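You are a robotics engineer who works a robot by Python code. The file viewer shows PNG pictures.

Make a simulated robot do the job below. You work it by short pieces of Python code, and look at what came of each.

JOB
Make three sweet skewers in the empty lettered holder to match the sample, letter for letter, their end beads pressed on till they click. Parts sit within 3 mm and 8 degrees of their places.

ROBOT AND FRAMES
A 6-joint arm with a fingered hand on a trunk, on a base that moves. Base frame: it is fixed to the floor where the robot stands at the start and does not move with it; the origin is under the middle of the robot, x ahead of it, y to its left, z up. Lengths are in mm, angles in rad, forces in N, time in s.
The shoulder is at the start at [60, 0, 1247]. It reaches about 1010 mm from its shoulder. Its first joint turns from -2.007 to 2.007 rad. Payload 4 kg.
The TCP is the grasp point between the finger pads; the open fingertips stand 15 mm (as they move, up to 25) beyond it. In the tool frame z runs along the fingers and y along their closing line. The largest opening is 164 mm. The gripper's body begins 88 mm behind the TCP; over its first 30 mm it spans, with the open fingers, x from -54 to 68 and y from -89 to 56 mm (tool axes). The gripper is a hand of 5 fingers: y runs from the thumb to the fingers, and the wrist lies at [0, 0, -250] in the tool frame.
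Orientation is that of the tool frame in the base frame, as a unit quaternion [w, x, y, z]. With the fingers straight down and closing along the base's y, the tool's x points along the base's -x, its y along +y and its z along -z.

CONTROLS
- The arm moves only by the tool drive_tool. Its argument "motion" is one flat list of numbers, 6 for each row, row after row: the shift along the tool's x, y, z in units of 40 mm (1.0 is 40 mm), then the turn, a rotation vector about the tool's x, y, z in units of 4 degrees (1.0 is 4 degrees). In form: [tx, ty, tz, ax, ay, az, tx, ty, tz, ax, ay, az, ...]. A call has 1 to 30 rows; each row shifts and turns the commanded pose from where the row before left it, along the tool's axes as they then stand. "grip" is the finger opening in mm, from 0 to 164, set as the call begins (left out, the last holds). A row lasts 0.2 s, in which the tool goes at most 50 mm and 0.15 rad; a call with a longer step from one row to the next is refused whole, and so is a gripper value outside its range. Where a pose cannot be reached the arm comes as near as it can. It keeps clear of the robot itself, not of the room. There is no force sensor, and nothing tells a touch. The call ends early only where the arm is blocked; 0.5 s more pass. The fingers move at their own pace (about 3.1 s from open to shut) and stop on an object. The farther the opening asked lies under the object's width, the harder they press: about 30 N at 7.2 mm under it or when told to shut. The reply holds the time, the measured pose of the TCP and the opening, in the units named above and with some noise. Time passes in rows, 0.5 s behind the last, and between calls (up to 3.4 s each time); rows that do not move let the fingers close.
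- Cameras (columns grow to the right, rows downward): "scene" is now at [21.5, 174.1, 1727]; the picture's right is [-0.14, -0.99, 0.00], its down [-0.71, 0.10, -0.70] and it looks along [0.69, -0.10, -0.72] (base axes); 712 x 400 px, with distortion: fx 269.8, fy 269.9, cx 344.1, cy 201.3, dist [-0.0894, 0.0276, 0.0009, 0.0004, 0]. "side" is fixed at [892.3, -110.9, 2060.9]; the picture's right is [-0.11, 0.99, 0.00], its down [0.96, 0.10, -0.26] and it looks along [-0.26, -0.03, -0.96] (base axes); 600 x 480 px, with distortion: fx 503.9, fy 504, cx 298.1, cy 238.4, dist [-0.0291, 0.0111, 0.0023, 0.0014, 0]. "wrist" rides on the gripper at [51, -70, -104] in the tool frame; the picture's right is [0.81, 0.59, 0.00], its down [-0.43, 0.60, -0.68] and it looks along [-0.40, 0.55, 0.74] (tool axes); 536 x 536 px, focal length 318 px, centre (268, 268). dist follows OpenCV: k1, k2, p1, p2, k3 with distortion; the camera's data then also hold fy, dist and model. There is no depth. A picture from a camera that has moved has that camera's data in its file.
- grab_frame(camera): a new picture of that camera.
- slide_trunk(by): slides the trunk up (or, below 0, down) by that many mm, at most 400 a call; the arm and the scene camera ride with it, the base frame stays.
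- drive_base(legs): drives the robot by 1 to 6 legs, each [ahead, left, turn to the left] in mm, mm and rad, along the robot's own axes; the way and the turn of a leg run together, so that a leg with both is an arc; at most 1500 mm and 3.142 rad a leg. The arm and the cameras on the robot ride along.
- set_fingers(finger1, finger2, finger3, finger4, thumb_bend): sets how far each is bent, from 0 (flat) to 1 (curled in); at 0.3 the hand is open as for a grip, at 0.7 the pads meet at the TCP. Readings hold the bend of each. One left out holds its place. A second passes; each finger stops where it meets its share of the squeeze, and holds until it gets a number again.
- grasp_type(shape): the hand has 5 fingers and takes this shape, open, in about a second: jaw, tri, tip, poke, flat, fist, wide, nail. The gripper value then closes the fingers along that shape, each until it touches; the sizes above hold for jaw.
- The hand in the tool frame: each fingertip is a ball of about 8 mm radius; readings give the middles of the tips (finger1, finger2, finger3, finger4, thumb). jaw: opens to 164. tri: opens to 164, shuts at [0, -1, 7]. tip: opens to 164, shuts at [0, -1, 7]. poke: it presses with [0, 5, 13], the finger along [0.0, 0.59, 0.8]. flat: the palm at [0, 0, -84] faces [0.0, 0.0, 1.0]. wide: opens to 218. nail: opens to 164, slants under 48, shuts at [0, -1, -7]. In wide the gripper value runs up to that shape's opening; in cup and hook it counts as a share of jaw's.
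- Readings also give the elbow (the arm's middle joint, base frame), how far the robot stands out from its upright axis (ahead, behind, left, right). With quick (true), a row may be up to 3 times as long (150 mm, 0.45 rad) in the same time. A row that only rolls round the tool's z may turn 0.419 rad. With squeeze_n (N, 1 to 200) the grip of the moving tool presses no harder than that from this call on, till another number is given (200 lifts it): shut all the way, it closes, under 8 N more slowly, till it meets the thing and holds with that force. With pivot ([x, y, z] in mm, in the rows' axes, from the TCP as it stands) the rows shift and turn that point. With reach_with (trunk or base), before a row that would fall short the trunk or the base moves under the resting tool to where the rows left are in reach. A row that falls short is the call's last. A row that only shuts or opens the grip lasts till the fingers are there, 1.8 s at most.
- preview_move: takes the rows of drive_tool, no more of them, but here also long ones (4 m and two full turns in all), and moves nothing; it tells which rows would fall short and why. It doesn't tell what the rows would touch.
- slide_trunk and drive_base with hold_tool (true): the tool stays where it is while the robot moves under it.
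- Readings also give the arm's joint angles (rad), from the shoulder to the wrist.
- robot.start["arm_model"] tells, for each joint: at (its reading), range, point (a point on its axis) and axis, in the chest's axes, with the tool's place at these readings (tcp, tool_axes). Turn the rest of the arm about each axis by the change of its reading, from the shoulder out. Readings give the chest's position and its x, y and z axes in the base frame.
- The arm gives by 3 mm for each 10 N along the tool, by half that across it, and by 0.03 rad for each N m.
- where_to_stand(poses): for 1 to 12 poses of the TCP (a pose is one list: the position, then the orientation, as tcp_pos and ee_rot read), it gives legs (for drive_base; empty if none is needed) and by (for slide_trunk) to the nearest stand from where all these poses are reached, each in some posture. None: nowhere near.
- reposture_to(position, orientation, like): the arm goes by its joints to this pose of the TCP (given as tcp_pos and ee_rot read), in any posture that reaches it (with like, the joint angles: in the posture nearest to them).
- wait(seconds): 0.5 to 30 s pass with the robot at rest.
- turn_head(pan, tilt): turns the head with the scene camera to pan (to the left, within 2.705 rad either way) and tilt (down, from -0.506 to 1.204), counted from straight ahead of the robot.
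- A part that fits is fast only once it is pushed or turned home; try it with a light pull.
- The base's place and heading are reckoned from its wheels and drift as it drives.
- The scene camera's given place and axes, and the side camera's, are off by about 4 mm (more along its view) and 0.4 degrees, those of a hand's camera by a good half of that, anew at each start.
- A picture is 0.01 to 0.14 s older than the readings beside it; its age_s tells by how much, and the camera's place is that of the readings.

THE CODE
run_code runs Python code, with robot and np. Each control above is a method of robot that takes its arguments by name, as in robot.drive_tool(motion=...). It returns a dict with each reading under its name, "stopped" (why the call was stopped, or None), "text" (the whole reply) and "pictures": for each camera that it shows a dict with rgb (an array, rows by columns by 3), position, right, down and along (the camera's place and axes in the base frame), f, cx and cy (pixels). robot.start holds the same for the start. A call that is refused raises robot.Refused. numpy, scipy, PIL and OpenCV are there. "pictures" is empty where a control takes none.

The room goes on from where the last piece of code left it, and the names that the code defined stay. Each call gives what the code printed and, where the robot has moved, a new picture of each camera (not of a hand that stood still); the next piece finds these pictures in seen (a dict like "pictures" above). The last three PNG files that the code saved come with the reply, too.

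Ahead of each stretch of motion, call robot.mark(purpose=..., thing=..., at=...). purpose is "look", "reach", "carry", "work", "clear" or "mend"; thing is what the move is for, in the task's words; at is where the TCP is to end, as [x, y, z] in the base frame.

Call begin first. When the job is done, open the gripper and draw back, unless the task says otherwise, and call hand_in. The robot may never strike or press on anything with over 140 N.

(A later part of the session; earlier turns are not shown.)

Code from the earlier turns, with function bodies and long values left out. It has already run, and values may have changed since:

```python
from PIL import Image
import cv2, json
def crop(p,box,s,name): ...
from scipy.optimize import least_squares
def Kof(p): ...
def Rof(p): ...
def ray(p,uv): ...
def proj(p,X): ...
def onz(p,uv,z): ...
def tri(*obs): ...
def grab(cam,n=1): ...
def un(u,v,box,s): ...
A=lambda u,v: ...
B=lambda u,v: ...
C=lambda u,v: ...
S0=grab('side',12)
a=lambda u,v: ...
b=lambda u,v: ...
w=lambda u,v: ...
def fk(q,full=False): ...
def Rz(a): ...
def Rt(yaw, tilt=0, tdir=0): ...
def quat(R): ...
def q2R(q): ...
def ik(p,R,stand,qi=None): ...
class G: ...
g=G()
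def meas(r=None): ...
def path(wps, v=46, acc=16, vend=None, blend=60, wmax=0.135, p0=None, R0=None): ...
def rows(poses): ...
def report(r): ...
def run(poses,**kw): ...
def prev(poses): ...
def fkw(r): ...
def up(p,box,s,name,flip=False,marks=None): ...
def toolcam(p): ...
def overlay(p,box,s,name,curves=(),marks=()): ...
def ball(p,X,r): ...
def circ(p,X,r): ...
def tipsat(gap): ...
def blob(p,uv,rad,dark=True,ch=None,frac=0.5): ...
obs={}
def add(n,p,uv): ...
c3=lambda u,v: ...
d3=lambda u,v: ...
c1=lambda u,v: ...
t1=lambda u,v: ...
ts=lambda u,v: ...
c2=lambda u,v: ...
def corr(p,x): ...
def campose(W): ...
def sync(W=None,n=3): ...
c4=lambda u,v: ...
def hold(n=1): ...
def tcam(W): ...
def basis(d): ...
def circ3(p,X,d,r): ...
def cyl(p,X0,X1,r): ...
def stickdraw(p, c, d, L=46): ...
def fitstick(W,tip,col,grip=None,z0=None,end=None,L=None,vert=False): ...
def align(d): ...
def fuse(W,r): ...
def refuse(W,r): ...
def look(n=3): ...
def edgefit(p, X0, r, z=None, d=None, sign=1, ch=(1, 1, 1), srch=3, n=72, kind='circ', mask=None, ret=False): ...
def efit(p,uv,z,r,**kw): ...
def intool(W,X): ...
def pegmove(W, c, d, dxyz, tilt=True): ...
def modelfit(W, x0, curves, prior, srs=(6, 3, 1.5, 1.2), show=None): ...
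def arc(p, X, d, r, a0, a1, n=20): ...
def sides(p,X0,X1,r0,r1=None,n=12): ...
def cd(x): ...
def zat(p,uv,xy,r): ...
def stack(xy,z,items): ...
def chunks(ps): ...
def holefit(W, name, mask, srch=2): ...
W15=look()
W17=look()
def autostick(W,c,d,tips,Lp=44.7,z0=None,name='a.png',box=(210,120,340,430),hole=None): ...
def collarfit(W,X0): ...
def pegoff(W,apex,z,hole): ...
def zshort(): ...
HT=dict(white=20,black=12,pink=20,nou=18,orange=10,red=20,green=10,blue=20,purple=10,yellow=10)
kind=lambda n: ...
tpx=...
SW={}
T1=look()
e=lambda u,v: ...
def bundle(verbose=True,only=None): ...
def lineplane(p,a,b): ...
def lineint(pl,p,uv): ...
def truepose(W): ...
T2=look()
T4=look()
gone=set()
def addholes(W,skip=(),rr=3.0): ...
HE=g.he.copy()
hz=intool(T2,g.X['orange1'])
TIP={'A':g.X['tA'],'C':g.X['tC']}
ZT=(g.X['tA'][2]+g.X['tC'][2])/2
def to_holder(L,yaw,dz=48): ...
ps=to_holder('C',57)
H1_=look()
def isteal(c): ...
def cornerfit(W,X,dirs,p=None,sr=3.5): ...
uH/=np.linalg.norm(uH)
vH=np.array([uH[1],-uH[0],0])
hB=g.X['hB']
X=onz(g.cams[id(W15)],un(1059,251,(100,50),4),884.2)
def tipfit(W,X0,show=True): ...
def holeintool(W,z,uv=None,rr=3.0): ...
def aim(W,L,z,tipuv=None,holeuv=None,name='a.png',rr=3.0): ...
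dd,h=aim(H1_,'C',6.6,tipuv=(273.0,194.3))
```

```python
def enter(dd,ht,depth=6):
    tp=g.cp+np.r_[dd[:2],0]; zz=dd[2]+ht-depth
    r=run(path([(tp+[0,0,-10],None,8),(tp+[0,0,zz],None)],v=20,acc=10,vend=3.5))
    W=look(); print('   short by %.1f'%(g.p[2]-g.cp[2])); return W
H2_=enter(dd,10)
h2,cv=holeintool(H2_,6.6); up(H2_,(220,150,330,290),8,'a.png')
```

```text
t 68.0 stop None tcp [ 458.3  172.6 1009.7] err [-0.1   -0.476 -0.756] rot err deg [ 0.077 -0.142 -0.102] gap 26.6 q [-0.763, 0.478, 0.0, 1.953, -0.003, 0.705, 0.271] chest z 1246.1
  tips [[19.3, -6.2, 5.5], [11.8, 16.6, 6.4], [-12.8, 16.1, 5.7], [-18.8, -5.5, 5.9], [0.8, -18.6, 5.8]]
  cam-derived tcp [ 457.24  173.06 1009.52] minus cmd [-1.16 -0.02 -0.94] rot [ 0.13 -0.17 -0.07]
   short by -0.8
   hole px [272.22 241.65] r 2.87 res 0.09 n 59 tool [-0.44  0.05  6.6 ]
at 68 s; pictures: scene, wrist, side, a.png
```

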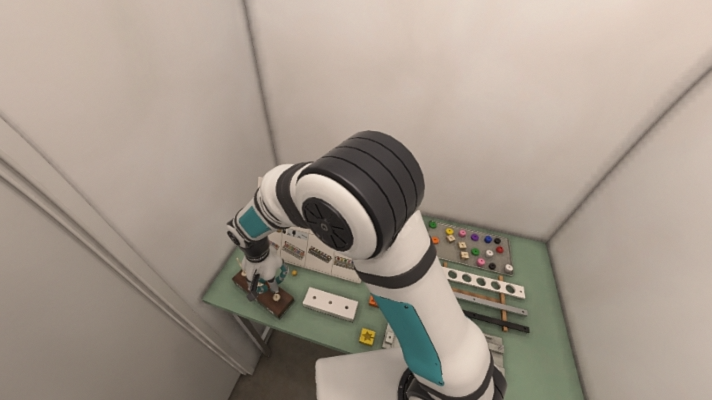

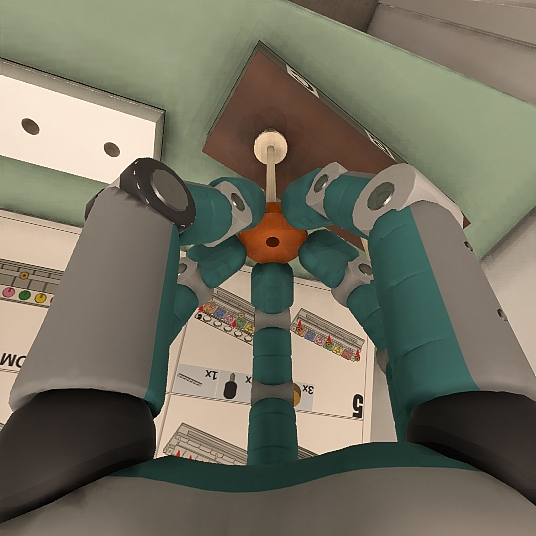

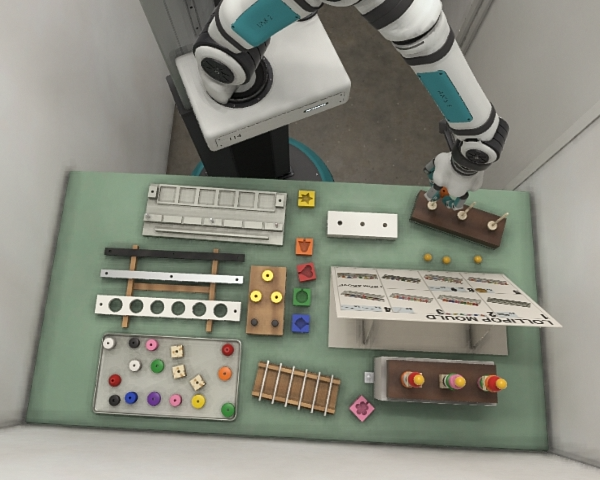

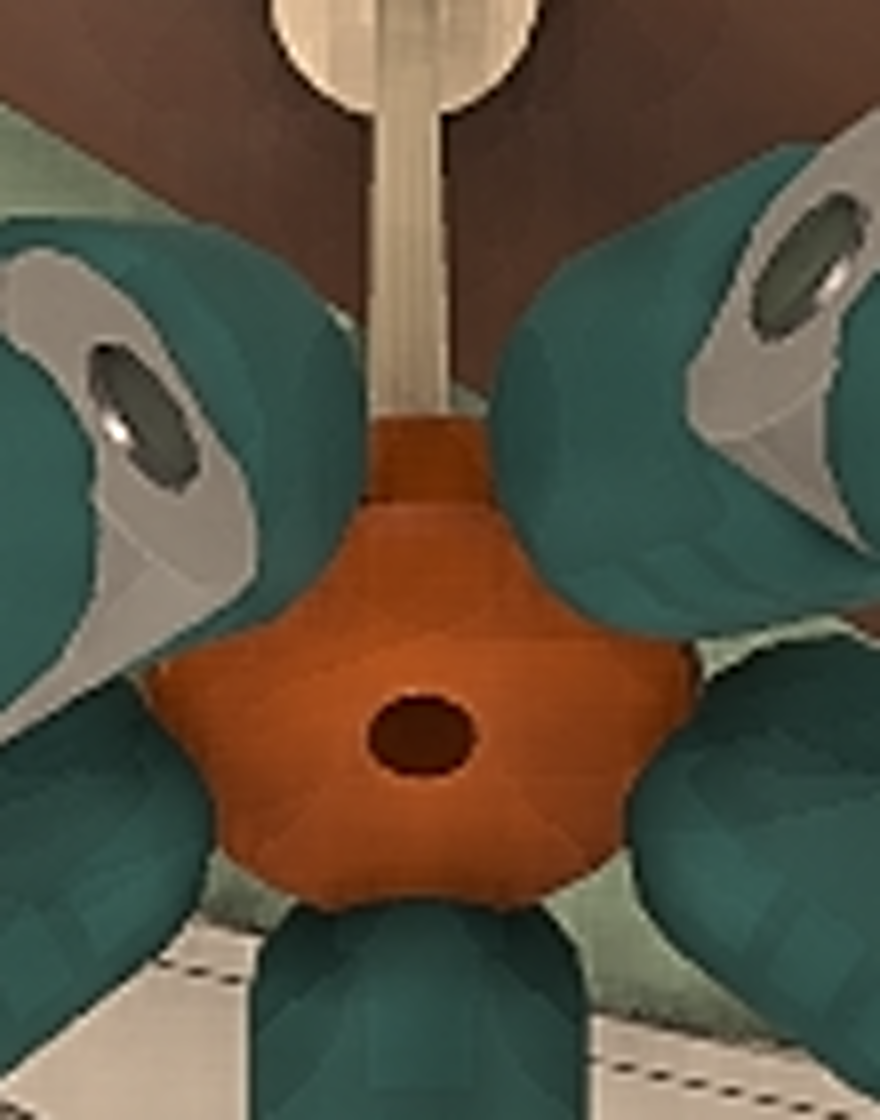

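```python
ZC=904.9; top={'A':ZC,'B':ZC,'C':ZC}; COL={'A':g.X['cA'],'B':g.X['cB'],'C':g.X['cC']}
def slide(L,hz,ht,gap=0.8):
    dxy=(COL[L]-TIP[L])[:2]*(ZT-top[L])/93*0.7
    z=top[L]+ht+hz+gap+0.8
    r=run(path([(np.r_[g.cp[:2]+dxy,z],None)],v=26,acc=12,vend=6))
    W=look(); print('   short by %.1f'%(g.p[2]-g.cp[2])); return W
H3_=slide('C',6.6,10); up(H3_,(200,150,350,470),4,'a.png')
FL=852.8
def pos(n): return g.X[n].copy() if n in g.X else np.r_[onz(g.cams[id(S0)],tpx[n],FL+HT[kind(n)])]
Sc=g.cams[id(S0)]
rimpx={'n':[(500,84),(1200,123)],'f':[(400,801),(1100,842)],'r':[(150,200),(85,700)],'l':[(1396,250),(1361,750)]}
RIM={k:[onz(Sc,ts(*a),859)[:2] for a in v] for k,v in rimpx.items()}; print(RIM)
ctr=np.array([915,-400.])
def rimd(xy):
    out=[]
    for k,(a_,b_) in RIM.items():
        t=(b_-a_)/np.linalg.norm(b_-a_); n_=np.array([t[1],-t[0]]); n_*=np.sign((ctr-a_)@n_); out.append((xy-a_)@n_)
    return np.array(out)
for n in SW: print(n,pos(n).round(1),'rim dist',rimd(pos(n)[:2]).min().round(1))
up(T4,(340,110,470,220),9,'b.png'); up(T2,(260,330,400,420),9,'c.png')
```

```text
t 69.8 stop None tcp [458.1 174.  922.2] err [-0.712  0.618 -0.9  ] rot err deg [ 0.077 -0.142 -0.102] gap 26.9 q [-0.763, 0.668, 0.0, 1.93, -0.003, 0.539, 0.271] chest z 1246.1
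  tips [[19.3, -6.2, 5.5], [11.8, 16.6, 6.4], [-12.8, 16.1, 5.7], [-18.8, -5.5, 5.9], [-0.5, -19.8, 6.3]]
  cam-derived tcp [458.03 173.95 924.33] minus cmd [-0.79  0.57  1.23] rot [ 0.02 -0.29 -0.  ]
   short by 0.2
{'n': [array([ 836.476, -485.758]), array([ 826.02 , -301.683])], 'f': [array([1014.648, -477.649]), array([1004.295, -300.414])], 'r': [array([ 876.015, -571.398]), array([ 999.91 , -562.246])], 'l': [array([ 852.369, -246.422]), array([ 975.212, -238.325])]}
white1 [ 865.  -553.4  872.8] rim dist 18.8
black1 [ 858.  -497.3  864.8] rim dist 20.8
pink1 [ 857.7 -452.4  873.1] rim dist 23.1
nou1 [ 866.  -391.2  870.6] rim dist 34.9
orange1 [ 873.6 -326.9  863. ] rim dist 46.1
red1 [ 849.3 -275.8  872.6] rim dist 24.7
white2 [ 907.9 -483.   872.8] rim dist 71.5
green1 [ 903.2 -434.   862.8] rim dist 69.6
nou2 [ 908.6 -377.2  870.8] rim dist 78.2
orange2 [ 902.8 -274.8  862.6] rim dist 31.6
red2 [ 946.4 -525.6  872.8] rim dist 40.5
nou3 [ 929.1 -333.1  870.6] rim dist 77.0
black2 [ 989.7 -518.1  864.8] rim dist 27.3
blue [ 979.1 -479.1  872.4] rim dist 35.6
purple [ 976.1 -429.3  862.8] rim dist 35.6
pink2 [ 972.8 -376.6  872.8] rim dist 35.9
yellow [ 969.8 -326.4  862.6] rim dist 36.0
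green2 [ 980.7 -256.4  862.6] rim dist 18.4
at 70 s; pictures: scene, wrist, side, a.png, b.png, c.png
```

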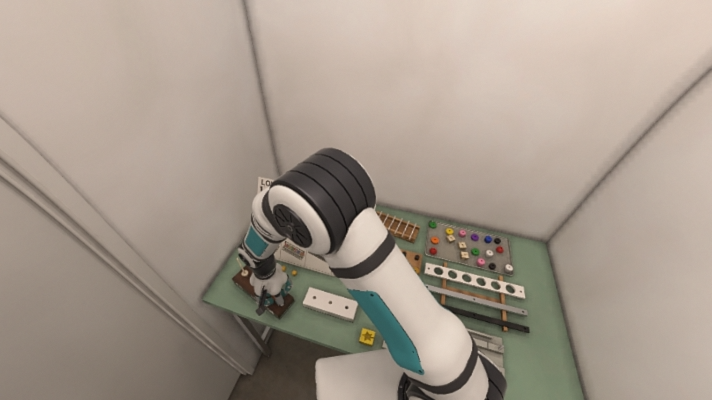

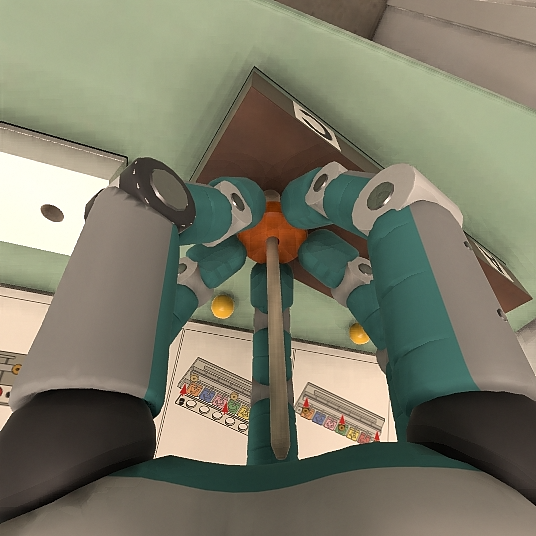

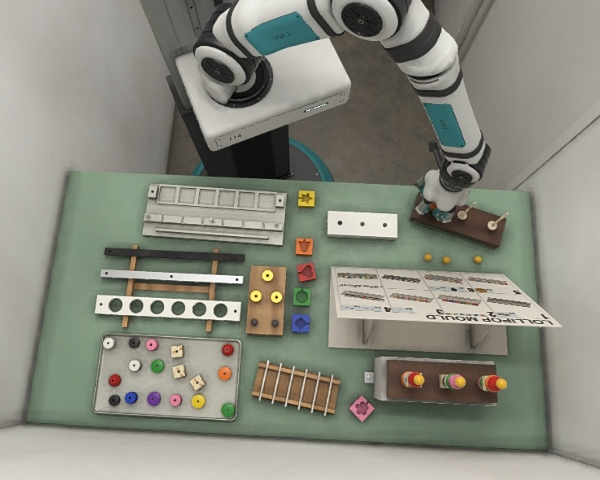

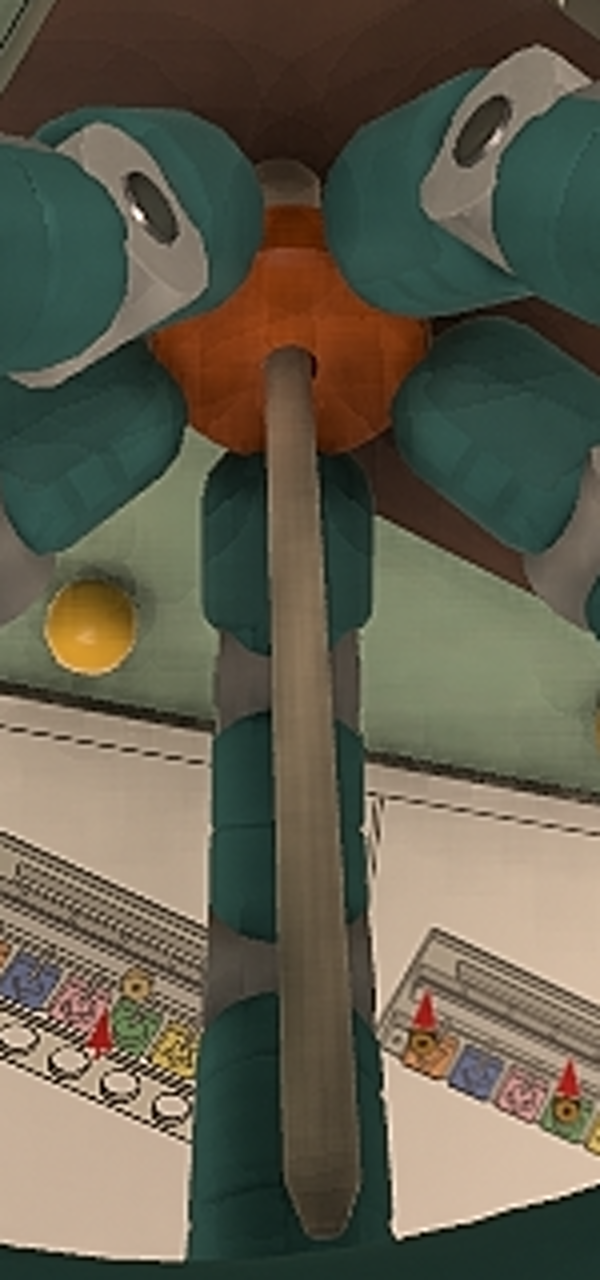

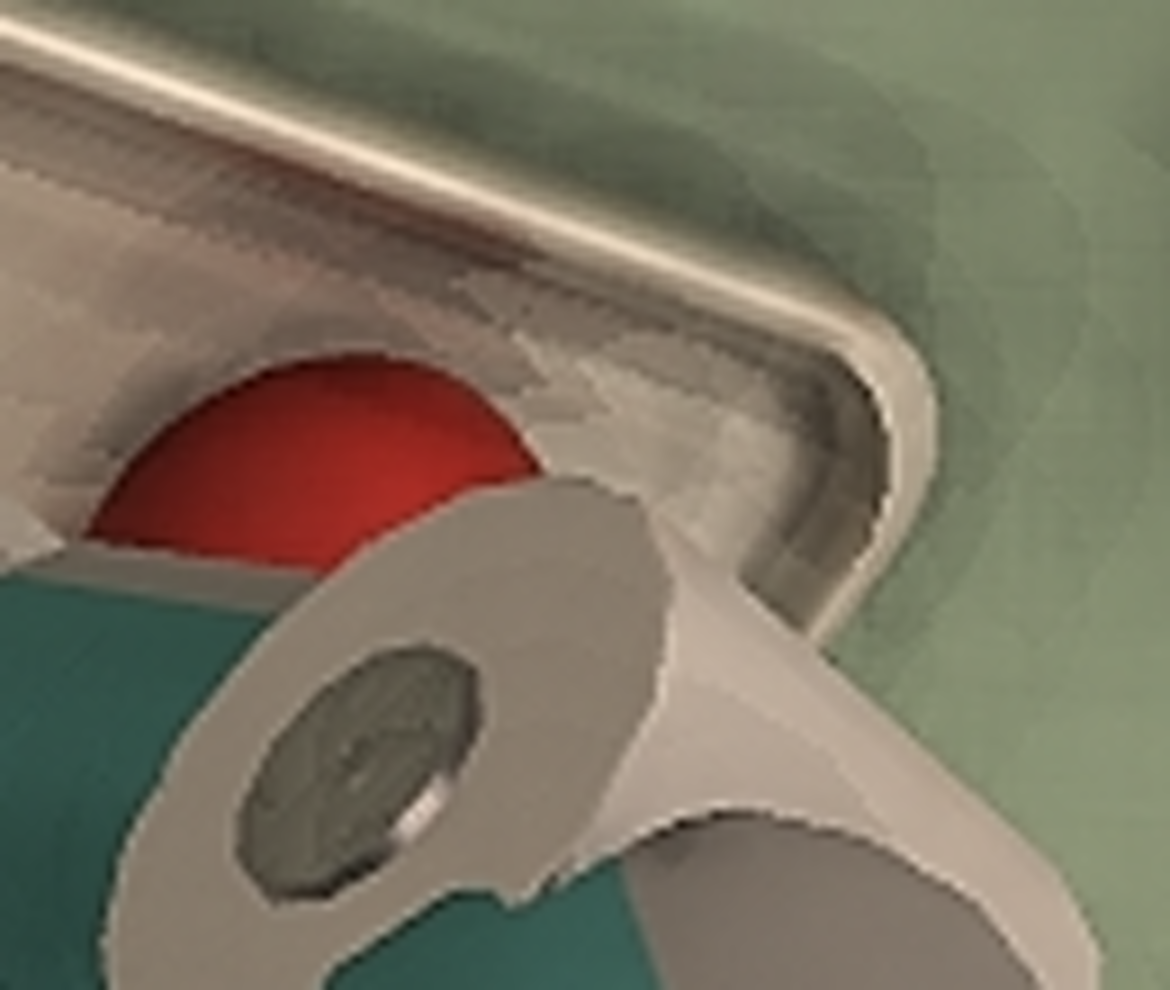

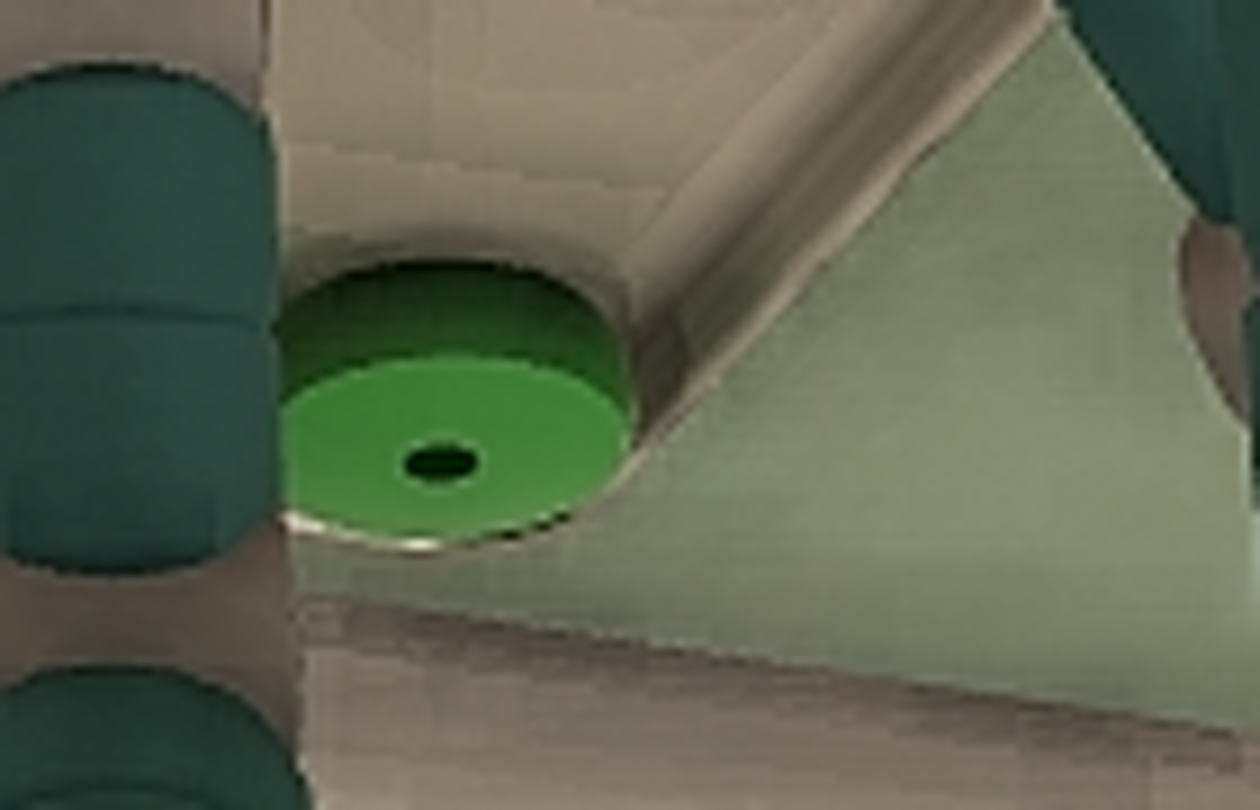

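```python
top['C']+=10
OFFT=np.array([-1.6,-0.9,-0.3])
def release(L,opening,thing):
    robot.mark(purpose='clear',thing=thing,at=[float(g.cp[0]),float(g.cp[1]),1034])
    r=run(hold(1)+path([(np.r_[g.cp[:2],1034],None)],v=44,acc=16,vend=30),grip=opening)
    return look()
def to_sweet(n,yaw,z,opening,thing,R=None,shift=(0,0),stop=0):
    X=np.r_[pos(n)[:2]+shift,z]; robot.mark(purpose='reach',thing=thing,at=X.tolist()); X=X-OFFT; R=Rt(yaw) if R is None else R
    ps=path([((545,-50,1036),None,110),((700,-220,1005),None,110),(X+[-8,4,85],R,45),(X+[0,0,35],R,20),(X+[0,0,stop],R)],v=48,acc=16,vend=7)
    r=run(ps,grip=opening); W=look(); return W
def close_(sq=10): 
    r=run(hold(2),grip=0,squeeze_n=sq); return look()
Wr=release('C',38,'orange sweet on C')
T5=to_sweet('white2',57,870.5,38,'white sweet for C')
addholes(T5); up(T5,(170,150,380,330),5,'a.png'); up(Wr,(170,90,380,300),4,'b.png')
```

```text
t 72.2 stop None tcp [ 457.9  173.5 1032.7] err [-0.912  0.118 -1.3  ] rot err deg [ 0.155 -0.285 -0.102] gap 37.8 q [-0.764, 0.435, 0.0, 1.946, -0.003, 0.754, 0.272] chest z 1246.0
  tips [[25.0, -7.6, 6.8], [16.9, 22.2, 5.5], [-16.5, 22.7, 6.5], [-25.2, -8.8, 6.7], [0.0, -26.7, 7.4]]
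  cam-derived tcp [ 456.62  173.7  1033.4 ] minus cmd [-2.19  0.32 -0.6 ] rot [ 0.19 -0.28 -0.04]
t 77.8 stop None tcp [ 907.3 -484.7  870. ] err [-2.194 -2.554 -0.8  ] rot err deg [ 0.077 -0.142 -0.102] gap 37.8 q [0.801, 1.035, 0.0, 1.367, 0.005, 0.737, -1.3] chest z 1247.4
  tips [[25.0, -7.6, 6.8], [16.9, 22.2, 5.5], [-16.0, 21.1, 6.5], [-26.3, -7.5, 7.0], [0.0, -26.7, 7.4]]
  cam-derived tcp [ 907.8  -483.82  870.66] minus cmd [-1.7  -1.68 -0.14] rot [ 0.19 -0.18 -0.13]
   holes ['white2', 'blue', 'purple']
at 78 s; pictures: scene, wrist, side, a.png, b.png
```

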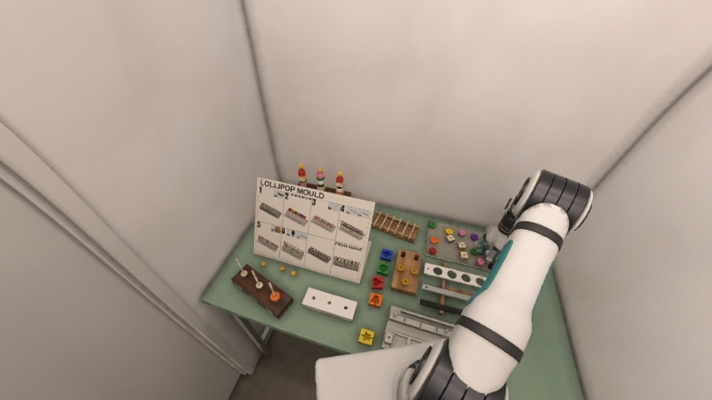

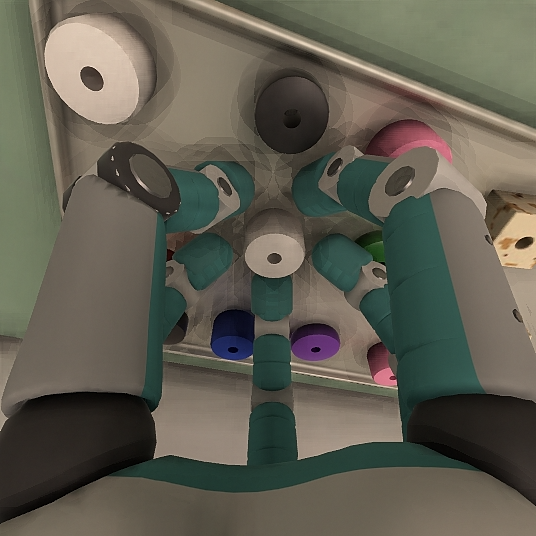

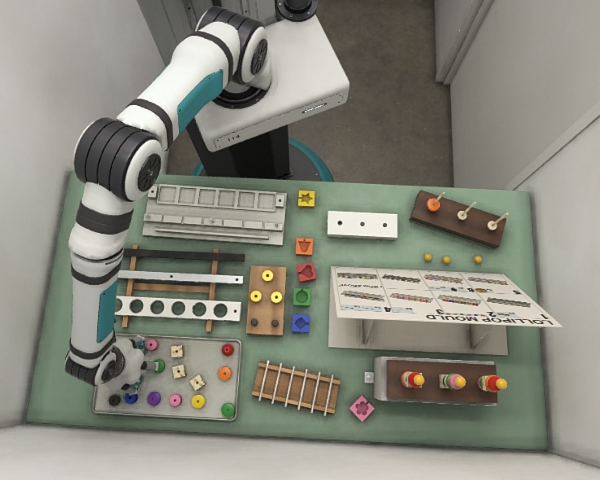

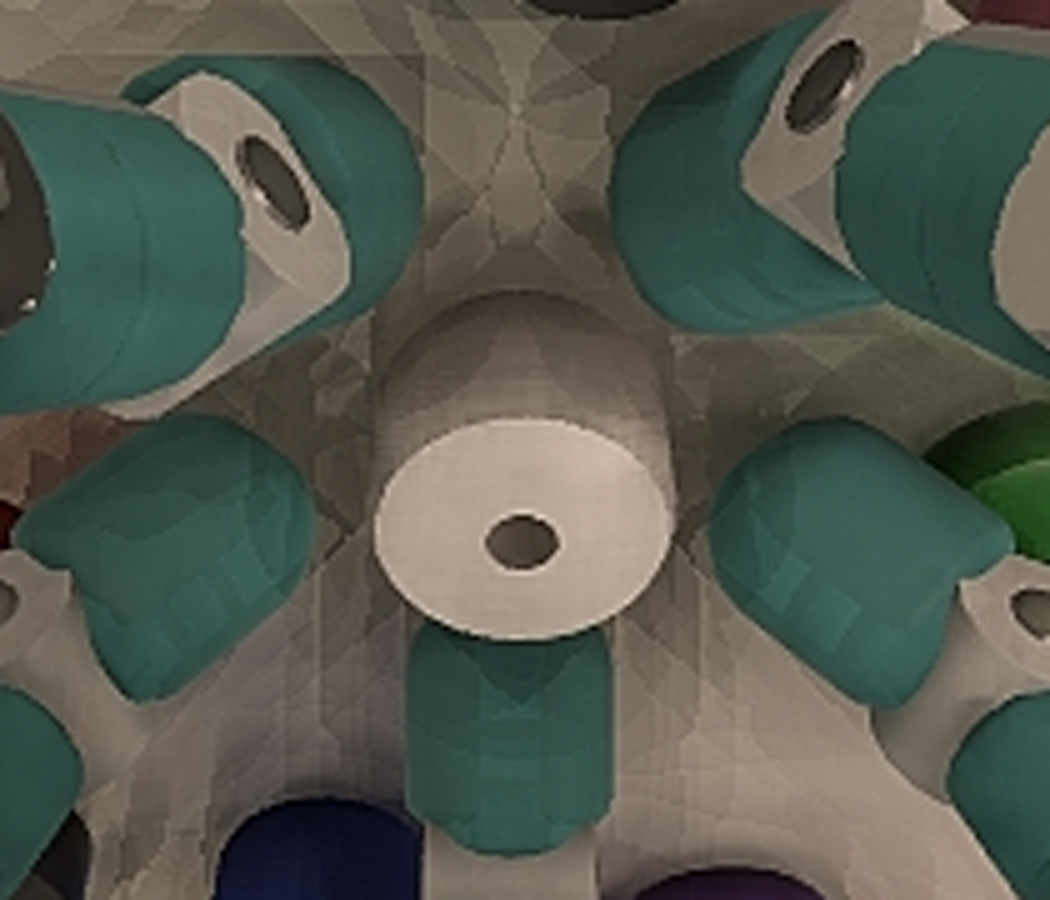

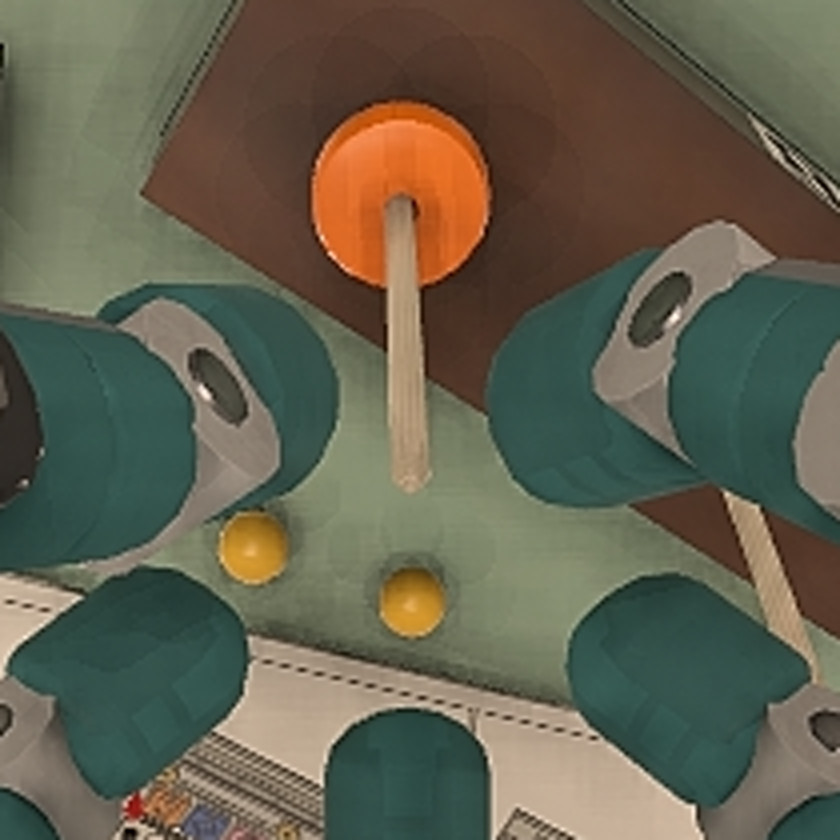

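```python
add('white1',T5,efit(T5,(92,77),872.8,3.0)); add('black1',T5,efit(T5,(292,119),864.8,3.0,srch=4)); add('nou1',T5,efit(T5,(523,242),870.6,3.2))
def inhandz(W,n):
    bundle(verbose=False)
    global HE; HE=g.he.copy()
    h=intool(W,g.X[n]); print('   in tool',h.round(1),'top z',g.X[n][2].round(1),' tcp-cmd',(truepose(W)[0]-g.cp).round(1)); return h[2]
hz=inhandz(T5,'white2'); print(g.X['white1'],g.X['black1'])
def carry(n,L,yaw,thing,dz=56,sq=10,R=None):
    r=run(hold(2),grip=0,squeeze_n=sq); gone.add(n); g.Wc=look()
    robot.mark(purpose='carry',thing=thing,at=[float(TIP[L][0]),float(TIP[L][1]),float(top[L]+18)])
    p=g.cp; T=TIP[L]+[1.0,0,0]; T[2]=ZT+dz+0.8
    ps=path([(p+[0,0,30],g.cR,15),(np.r_[p[:2]+[-15,5],950],None,45),((700,-210,1015),None,110),((545,-40,T[2]),None,110),(T,Rt(yaw) if R is None else R)],v=48,acc=11,vend=14)
    r=run(ps); return look()
H4_=carry('white2','C',57,'white sweet for C')
dd,h=aim(H4_,'C',hz); up(g.Wc,(200,170,350,320),5,'b.png')
```

```text
efit [91.54 78.59] r 3.04 res 0.10 n 59
   efit [291.38 118.31] r 3.04 res 0.11 n 49
   efit [523.64 242.6 ] r 3.32 res 0.15 n 59
   in tool [-0.3  0.9 -3.5] top z 873.3  tcp-cmd [-2.2 -1.7 -1. ]
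[ 865.009 -552.983  874.873] [ 857.678 -497.283  865.302]
t 78.7 stop None tcp [ 907.7 -482.8  871.3] err [-1.794 -0.654  0.5  ] rot err deg [ 0.187 -0.175 -0.102] gap 16.7 q [0.801, 1.033, 0.0, 1.365, 0.007, 0.74, -1.302] chest z 1247.4
  tips [[19.3, -5.8, 8.1], [11.9, 16.4, 7.9], [-10.9, 15.5, 8.5], [-17.7, -5.9, 8.0], [-0.8, -18.6, 7.5]]
  cam-derived tcp [ 906.05 -483.01  872.24] minus cmd [-3.44 -0.87  1.44] rot [ 0.24 -0.07 -0.05]
t 84.2 stop None tcp [ 456.5  172.1 1053.6] err [-2.208 -0.08  -1.354] rot err deg [ 0.077 -0.142 -0.102] gap 20.4 q [-0.764, 0.393, 0.0, 1.944, -0.003, 0.799, 0.272] chest z 1245.9
  tips [[18.6, -6.3, 6.6], [11.1, 15.0, 8.1], [-9.9, 14.7, 5.9], [-15.1, -5.0, 6.6], [-0.7, -17.4, 5.7]]
  cam-derived tcp [ 456.26  171.74 1055.37] minus cmd [-2.44 -0.44  0.41] rot [ 0.21 -0.25 -0.04]
   tip px [273.03 188.63] shift from guess [ 0.5   1.2  -0.04] res 0.10 41/48
   hole px [275.7  256.58] r 2.91 res 0.11 n 59 tool [ 0.77  0.64 -3.53]
   hole -> tip [  2.14   0.51 -59.75]  tip at [458.2 173.4 998.3]  tips centroid [0.8 0.2 6.6]
at 84 s; pictures: scene, wrist, side, a.png, b.png
```

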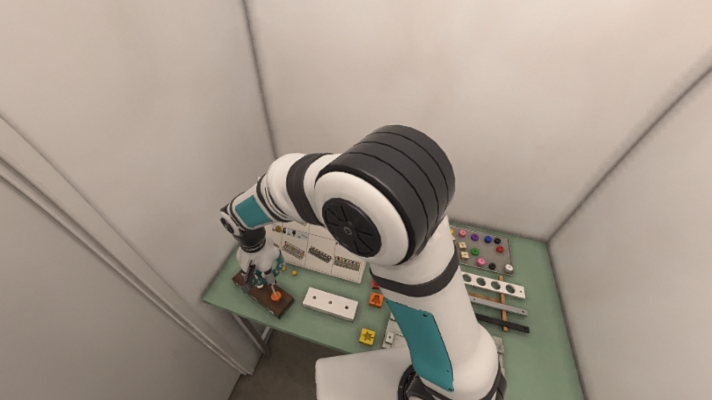

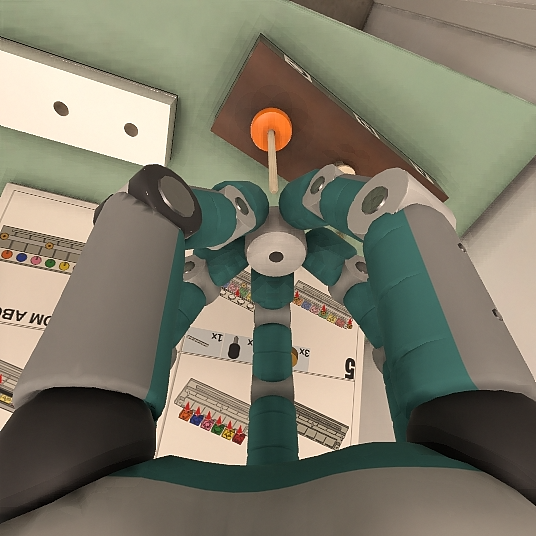

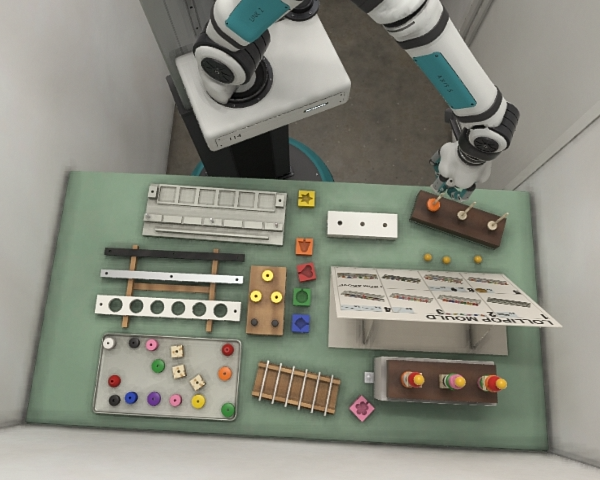

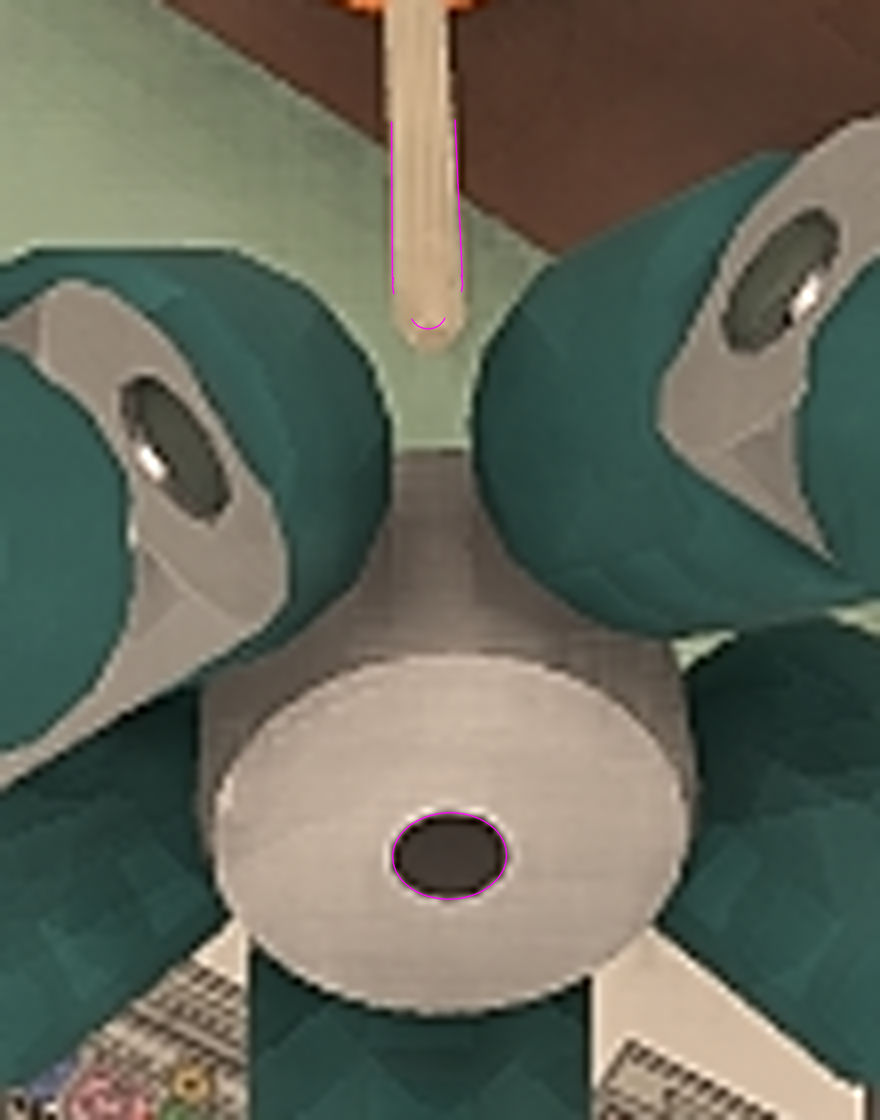

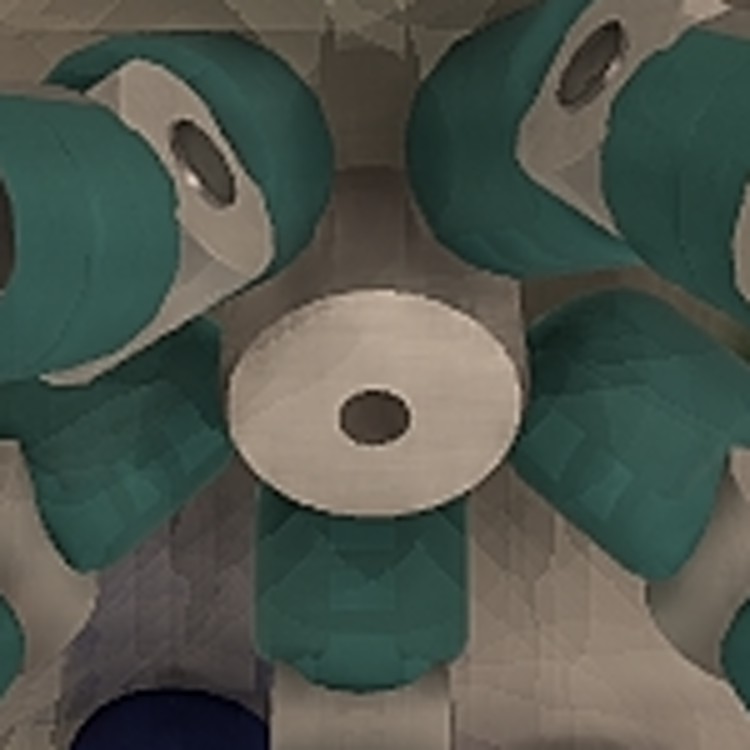

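```python
def modelfit2(W,x0,curves,prior,srs=(3,2,1.2,1.0),gate=None,thr=7):
    im=cv2.GaussianBlur(W['rgb'].astype(np.float32),(0,0),0.7); x=np.array(x0,float)
    for sr in srs:
        cs=curves(x); q=np.vstack(cs); tn=np.vstack([np.gradient(c_,axis=0) for c_ in cs]); nr=np.c_[tn[:,1],-tn[:,0]]; nr/=np.linalg.norm(nr,axis=1)[:,None]
        t=np.arange(-sr,sr+.01,0.1)
        smp=lambda o:cv2.remap(im,(q[:,0,None]+nr[:,0,None]*(t+o)).astype(np.float32),(q[:,1,None]+nr[:,1,None]*(t+o)).astype(np.float32),cv2.INTER_CUBIC)
        gr=np.linalg.norm(smp(.7)-smp(-.7),axis=2); k=gr.argmax(1); e=q+nr*t[k][:,None]; ok=(k>0)&(k<len(t)-1)&(gr.max(1)>thr)
        ar=np.arange(len(k)); ca,cb=smp(-2)[ar,k],smp(2)[ar,k]
        if gate is not None: ok&=gate(ca,cb,e)
        s=least_squares(lambda x:np.r_[((np.vstack(curves(x))-e)*nr).sum(1)[ok]/0.4,prior(x)],x,loss='cauchy',f_scale=max(0.7,sr/2),x_scale='jac'); x=s.x
    return x,float(np.median(np.abs(s.fun[:ok.sum()]))*0.4),e[ok]
noteal=lambda ca,cb,e:~isteal(ca)&~isteal(cb)
def dirv(a,b): d=np.array([a,b,1.]); return d/np.linalg.norm(d)
def sweetcurves(t,X,d,sh):
    rh,Rt_,dome,Rb,Hb=sh
    return [arc(t,X,d,rh,-180,174,30),arc(t,X+dome*d,d,Rt_,-180,176,90),arc(t,X+Hb*d,d,Rb,-30,30,24)]
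def ov(W,box,s,name,cv,pts=None):
    overlay(W,box,s,name,cv)
    if pts is not None:
        c=np.array(Image.open(name))
        for u,v in pts: cv2.circle(c,(int((u-box[0]+.5)*s),int((v-box[1]+.5)*s)),2,(255,255,0),-1)
        Image.fromarray(c).save(name)
def calib(W,n,sh0,name='c.png'):
    t=tcam(W); X=intool(W,g.X[n]); d=-W['tR'][2]
    cv=lambda x:sweetcurves(t,X+[x[5],x[6],0],d,x[:5])
    x,res,pts=modelfit2(W,np.r_[sh0,0,0],cv,lambda x:[(x[3]-sh0[3])/0.2,x[5]/0.3,x[6]/0.3])
    print('   shape',x.round(2),'res %.2f n %d'%(res,len(pts))); ov(W,(220,185,330,300),8,name,cv(x),pts); return x[:5]
def sweetfit(W,sh,z0,uv=None):
    t=tcam(W); h,_=holeintool(W,z0,uv,sh[0]); cen=np.mean(g.r['fingertips'],0)
    cv=lambda x:sweetcurves(t,x[:3],dirv(*x[3:5]),sh)
    def prior(x):
        d=dirv(*x[3:5]); gp=x[:3]+d*(cen[2]-x[2])/d[2]
        return np.r_[(gp[:2]-cen[:2])/0.7,(x[2]-z0)/1.0,x[3:5]/0.08]
    x,res,pts=modelfit2(W,np.r_[h,0,0],cv,prior,srs=(2.5,2,1.2,1.0),gate=lambda ca,cb,e:~(isteal(ca)&isteal(cb)))
    print('   sweet top',x[:3].round(2),'tilt deg',np.degrees(x[3:5]).round(1),'res %.2f n %d'%(res,len(pts)),'centroid',cen.round(1))
    return x[:3],dirv(*x[3:5]),cv(x),pts
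def findtip(W,L):
    p=corr(W,HE); u0=proj(p,TIP[L]); im=cv2.GaussianBlur(W['rgb'].astype(np.float32),(0,0),0.8); wood=(im[...,0]-im[...,1])/(im[...,1]+8)>0.055
    wood&=im[...,0]>95
    j=int(round(u0[0])); i=int(round(u0[1]))-12; row=wood[i,j-11:j+12]; j=j-11+int(round(np.mean(np.nonzero(row)[0])))
    while wood[i+1,j-2:j+3].any() and i<u0[1]+12:
        i+=1; js=np.nonzero(wood[i,j-6:j+7])[0]
        if len(js)>=5: j=j-6+int(round(js.mean()))
    return np.array([j,i-1.6])
def aim(W,L,sh,z0,ht,tipuv=None,holeuv=None,name='a.png'):
    zc=(2*W['tp'][2]+g.cp[2]-0.8)/3-W['tp'][2]
    X0=onz(corr(W,HE),findtip(W,L) if tipuv is None else tipuv,ZT-zc)
    T,cv1=tipfit(W,X0); X,d,cv2_,pts=sweetfit(W,sh,z0,holeuv)
    dd=T-(W['tp']+W['tR']@(X+ht*d)); print('   lower mouth -> tip',dd.round(2),' tip at',T.round(1),'world tilt',np.degrees(W['tR']@d)[:2].round(1))
    ov(W,(220,160,330,300),8,name,cv1+cv2_,pts); return dd,X,d
SH={}
SH['white']=calib(T5,'white2',[2.9,12,1.0,12.5,19])
dd,X,d=aim(H4_,'C',SH['white'],hz+0.5,20)
```

```text
shape [ 2.94 12.08  0.88 12.46 18.58 -0.02 -0.  ] res 0.11 n 142
   tip px [273.03 188.59] shift from guess [-1.61 -0.62 -0.04] res 0.10 41/48
   hole px [275.71 256.58] r 2.93 res 0.11 n 59 tool [ 0.54  1.   -3.03]
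   sweet top [ 0.99  0.31 -3.99] tilt deg [-0.4 -1.1] res 0.09 n 126 centroid [0.8 0.2 6.6]
   lower mouth -> tip [  2.48   0.99 -40.21]  tip at [458.2 173.4 998.3] world tilt [-0. -1.]
at 84 s; pictures: c.png, a.png
```

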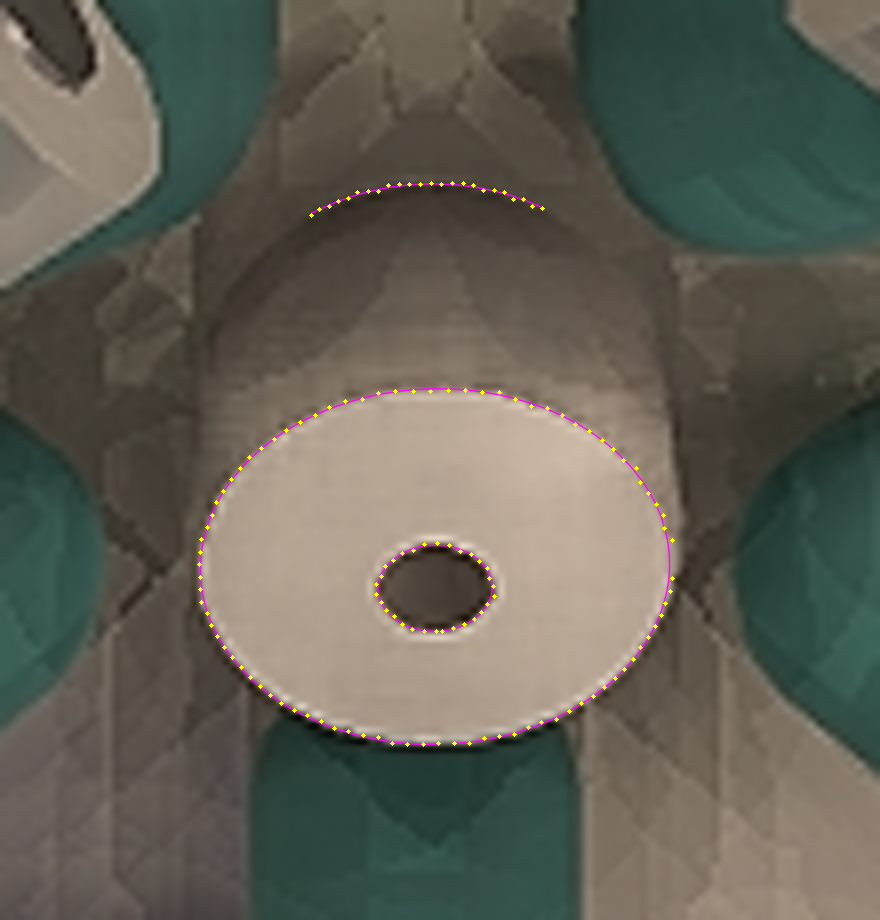

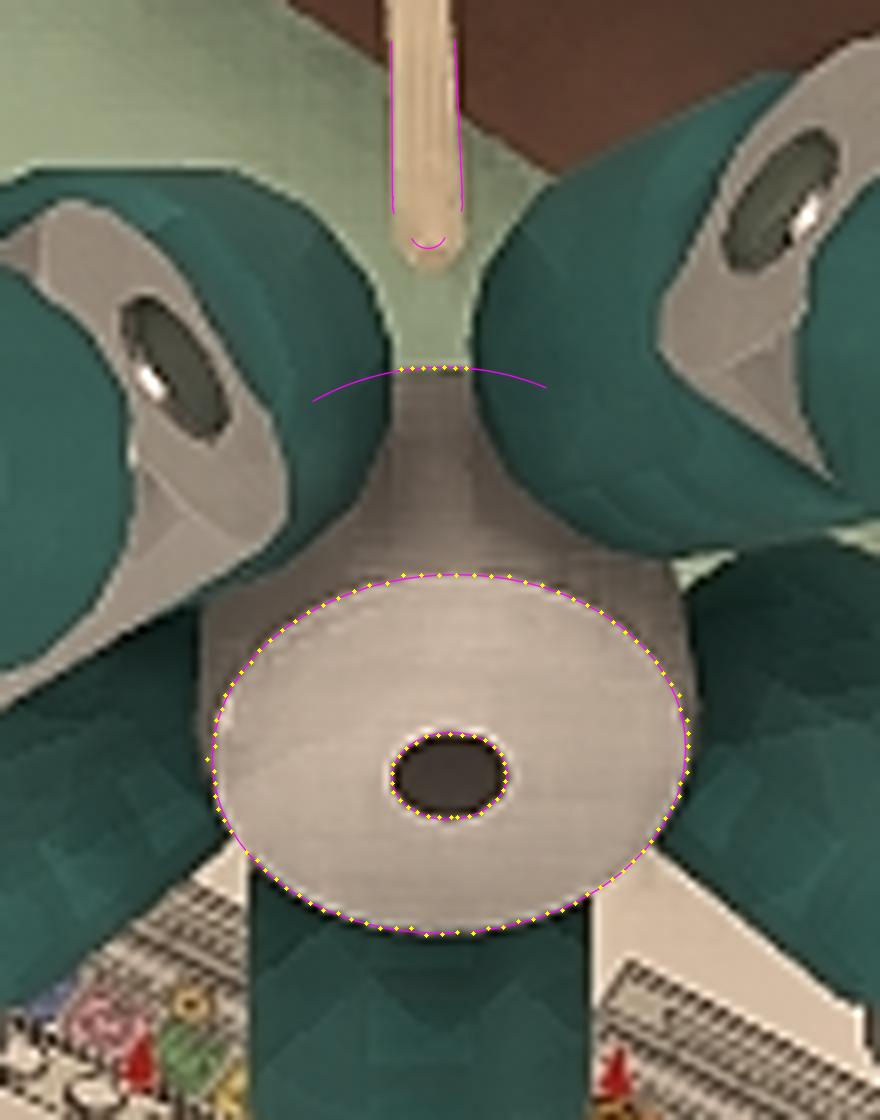

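```python
def tipfit(W,X0):
    p=corr(W,HE); X0=np.array(X0,float); rt=np.r_[p['right'][:2],0]
    def curves(x):
        X=X0+[x[0],x[1],0]; dn=np.array([0,0,-1.])+x[3]*rt; dn/=np.linalg.norm(dn)
        return sides(p,X+5*dn,X+25*dn,2.5+x[2],n=10)+[arc(p,X,dn,1.25+x[2],115,245,16)]
    x,res,pts=modelfit2(W,[0,0,0,0],curves,lambda x:[x[2]/0.1,x[3]/0.05],srs=(2.5,1.5,1.2)); X=X0+[x[0],x[1],0]
    print('   tip px',proj(p,X).round(2),'shift from guess',x.round(2),'res %.2f n %d/36'%(res,len(pts))); return X,curves(x)
dd,X,d=aim(H4_,'C',SH['white'],hz+0.5,20)
```

```text
tip px [273.19 191.56] shift from guess [ 0.05  0.14 -0.01 -0.  ] res 0.09 n 36/36
   hole px [275.71 256.58] r 2.93 res 0.11 n 59 tool [ 0.54  1.   -3.03]
   sweet top [ 0.99  0.31 -3.99] tilt deg [-0.4 -1.1] res 0.09 n 126 centroid [0.8 0.2 6.6]
   lower mouth -> tip [  4.15   1.75 -40.21]  tip at [459.9 174.1 998.3] world tilt [-0. -1.]
at 84 s; pictures: a.png
```

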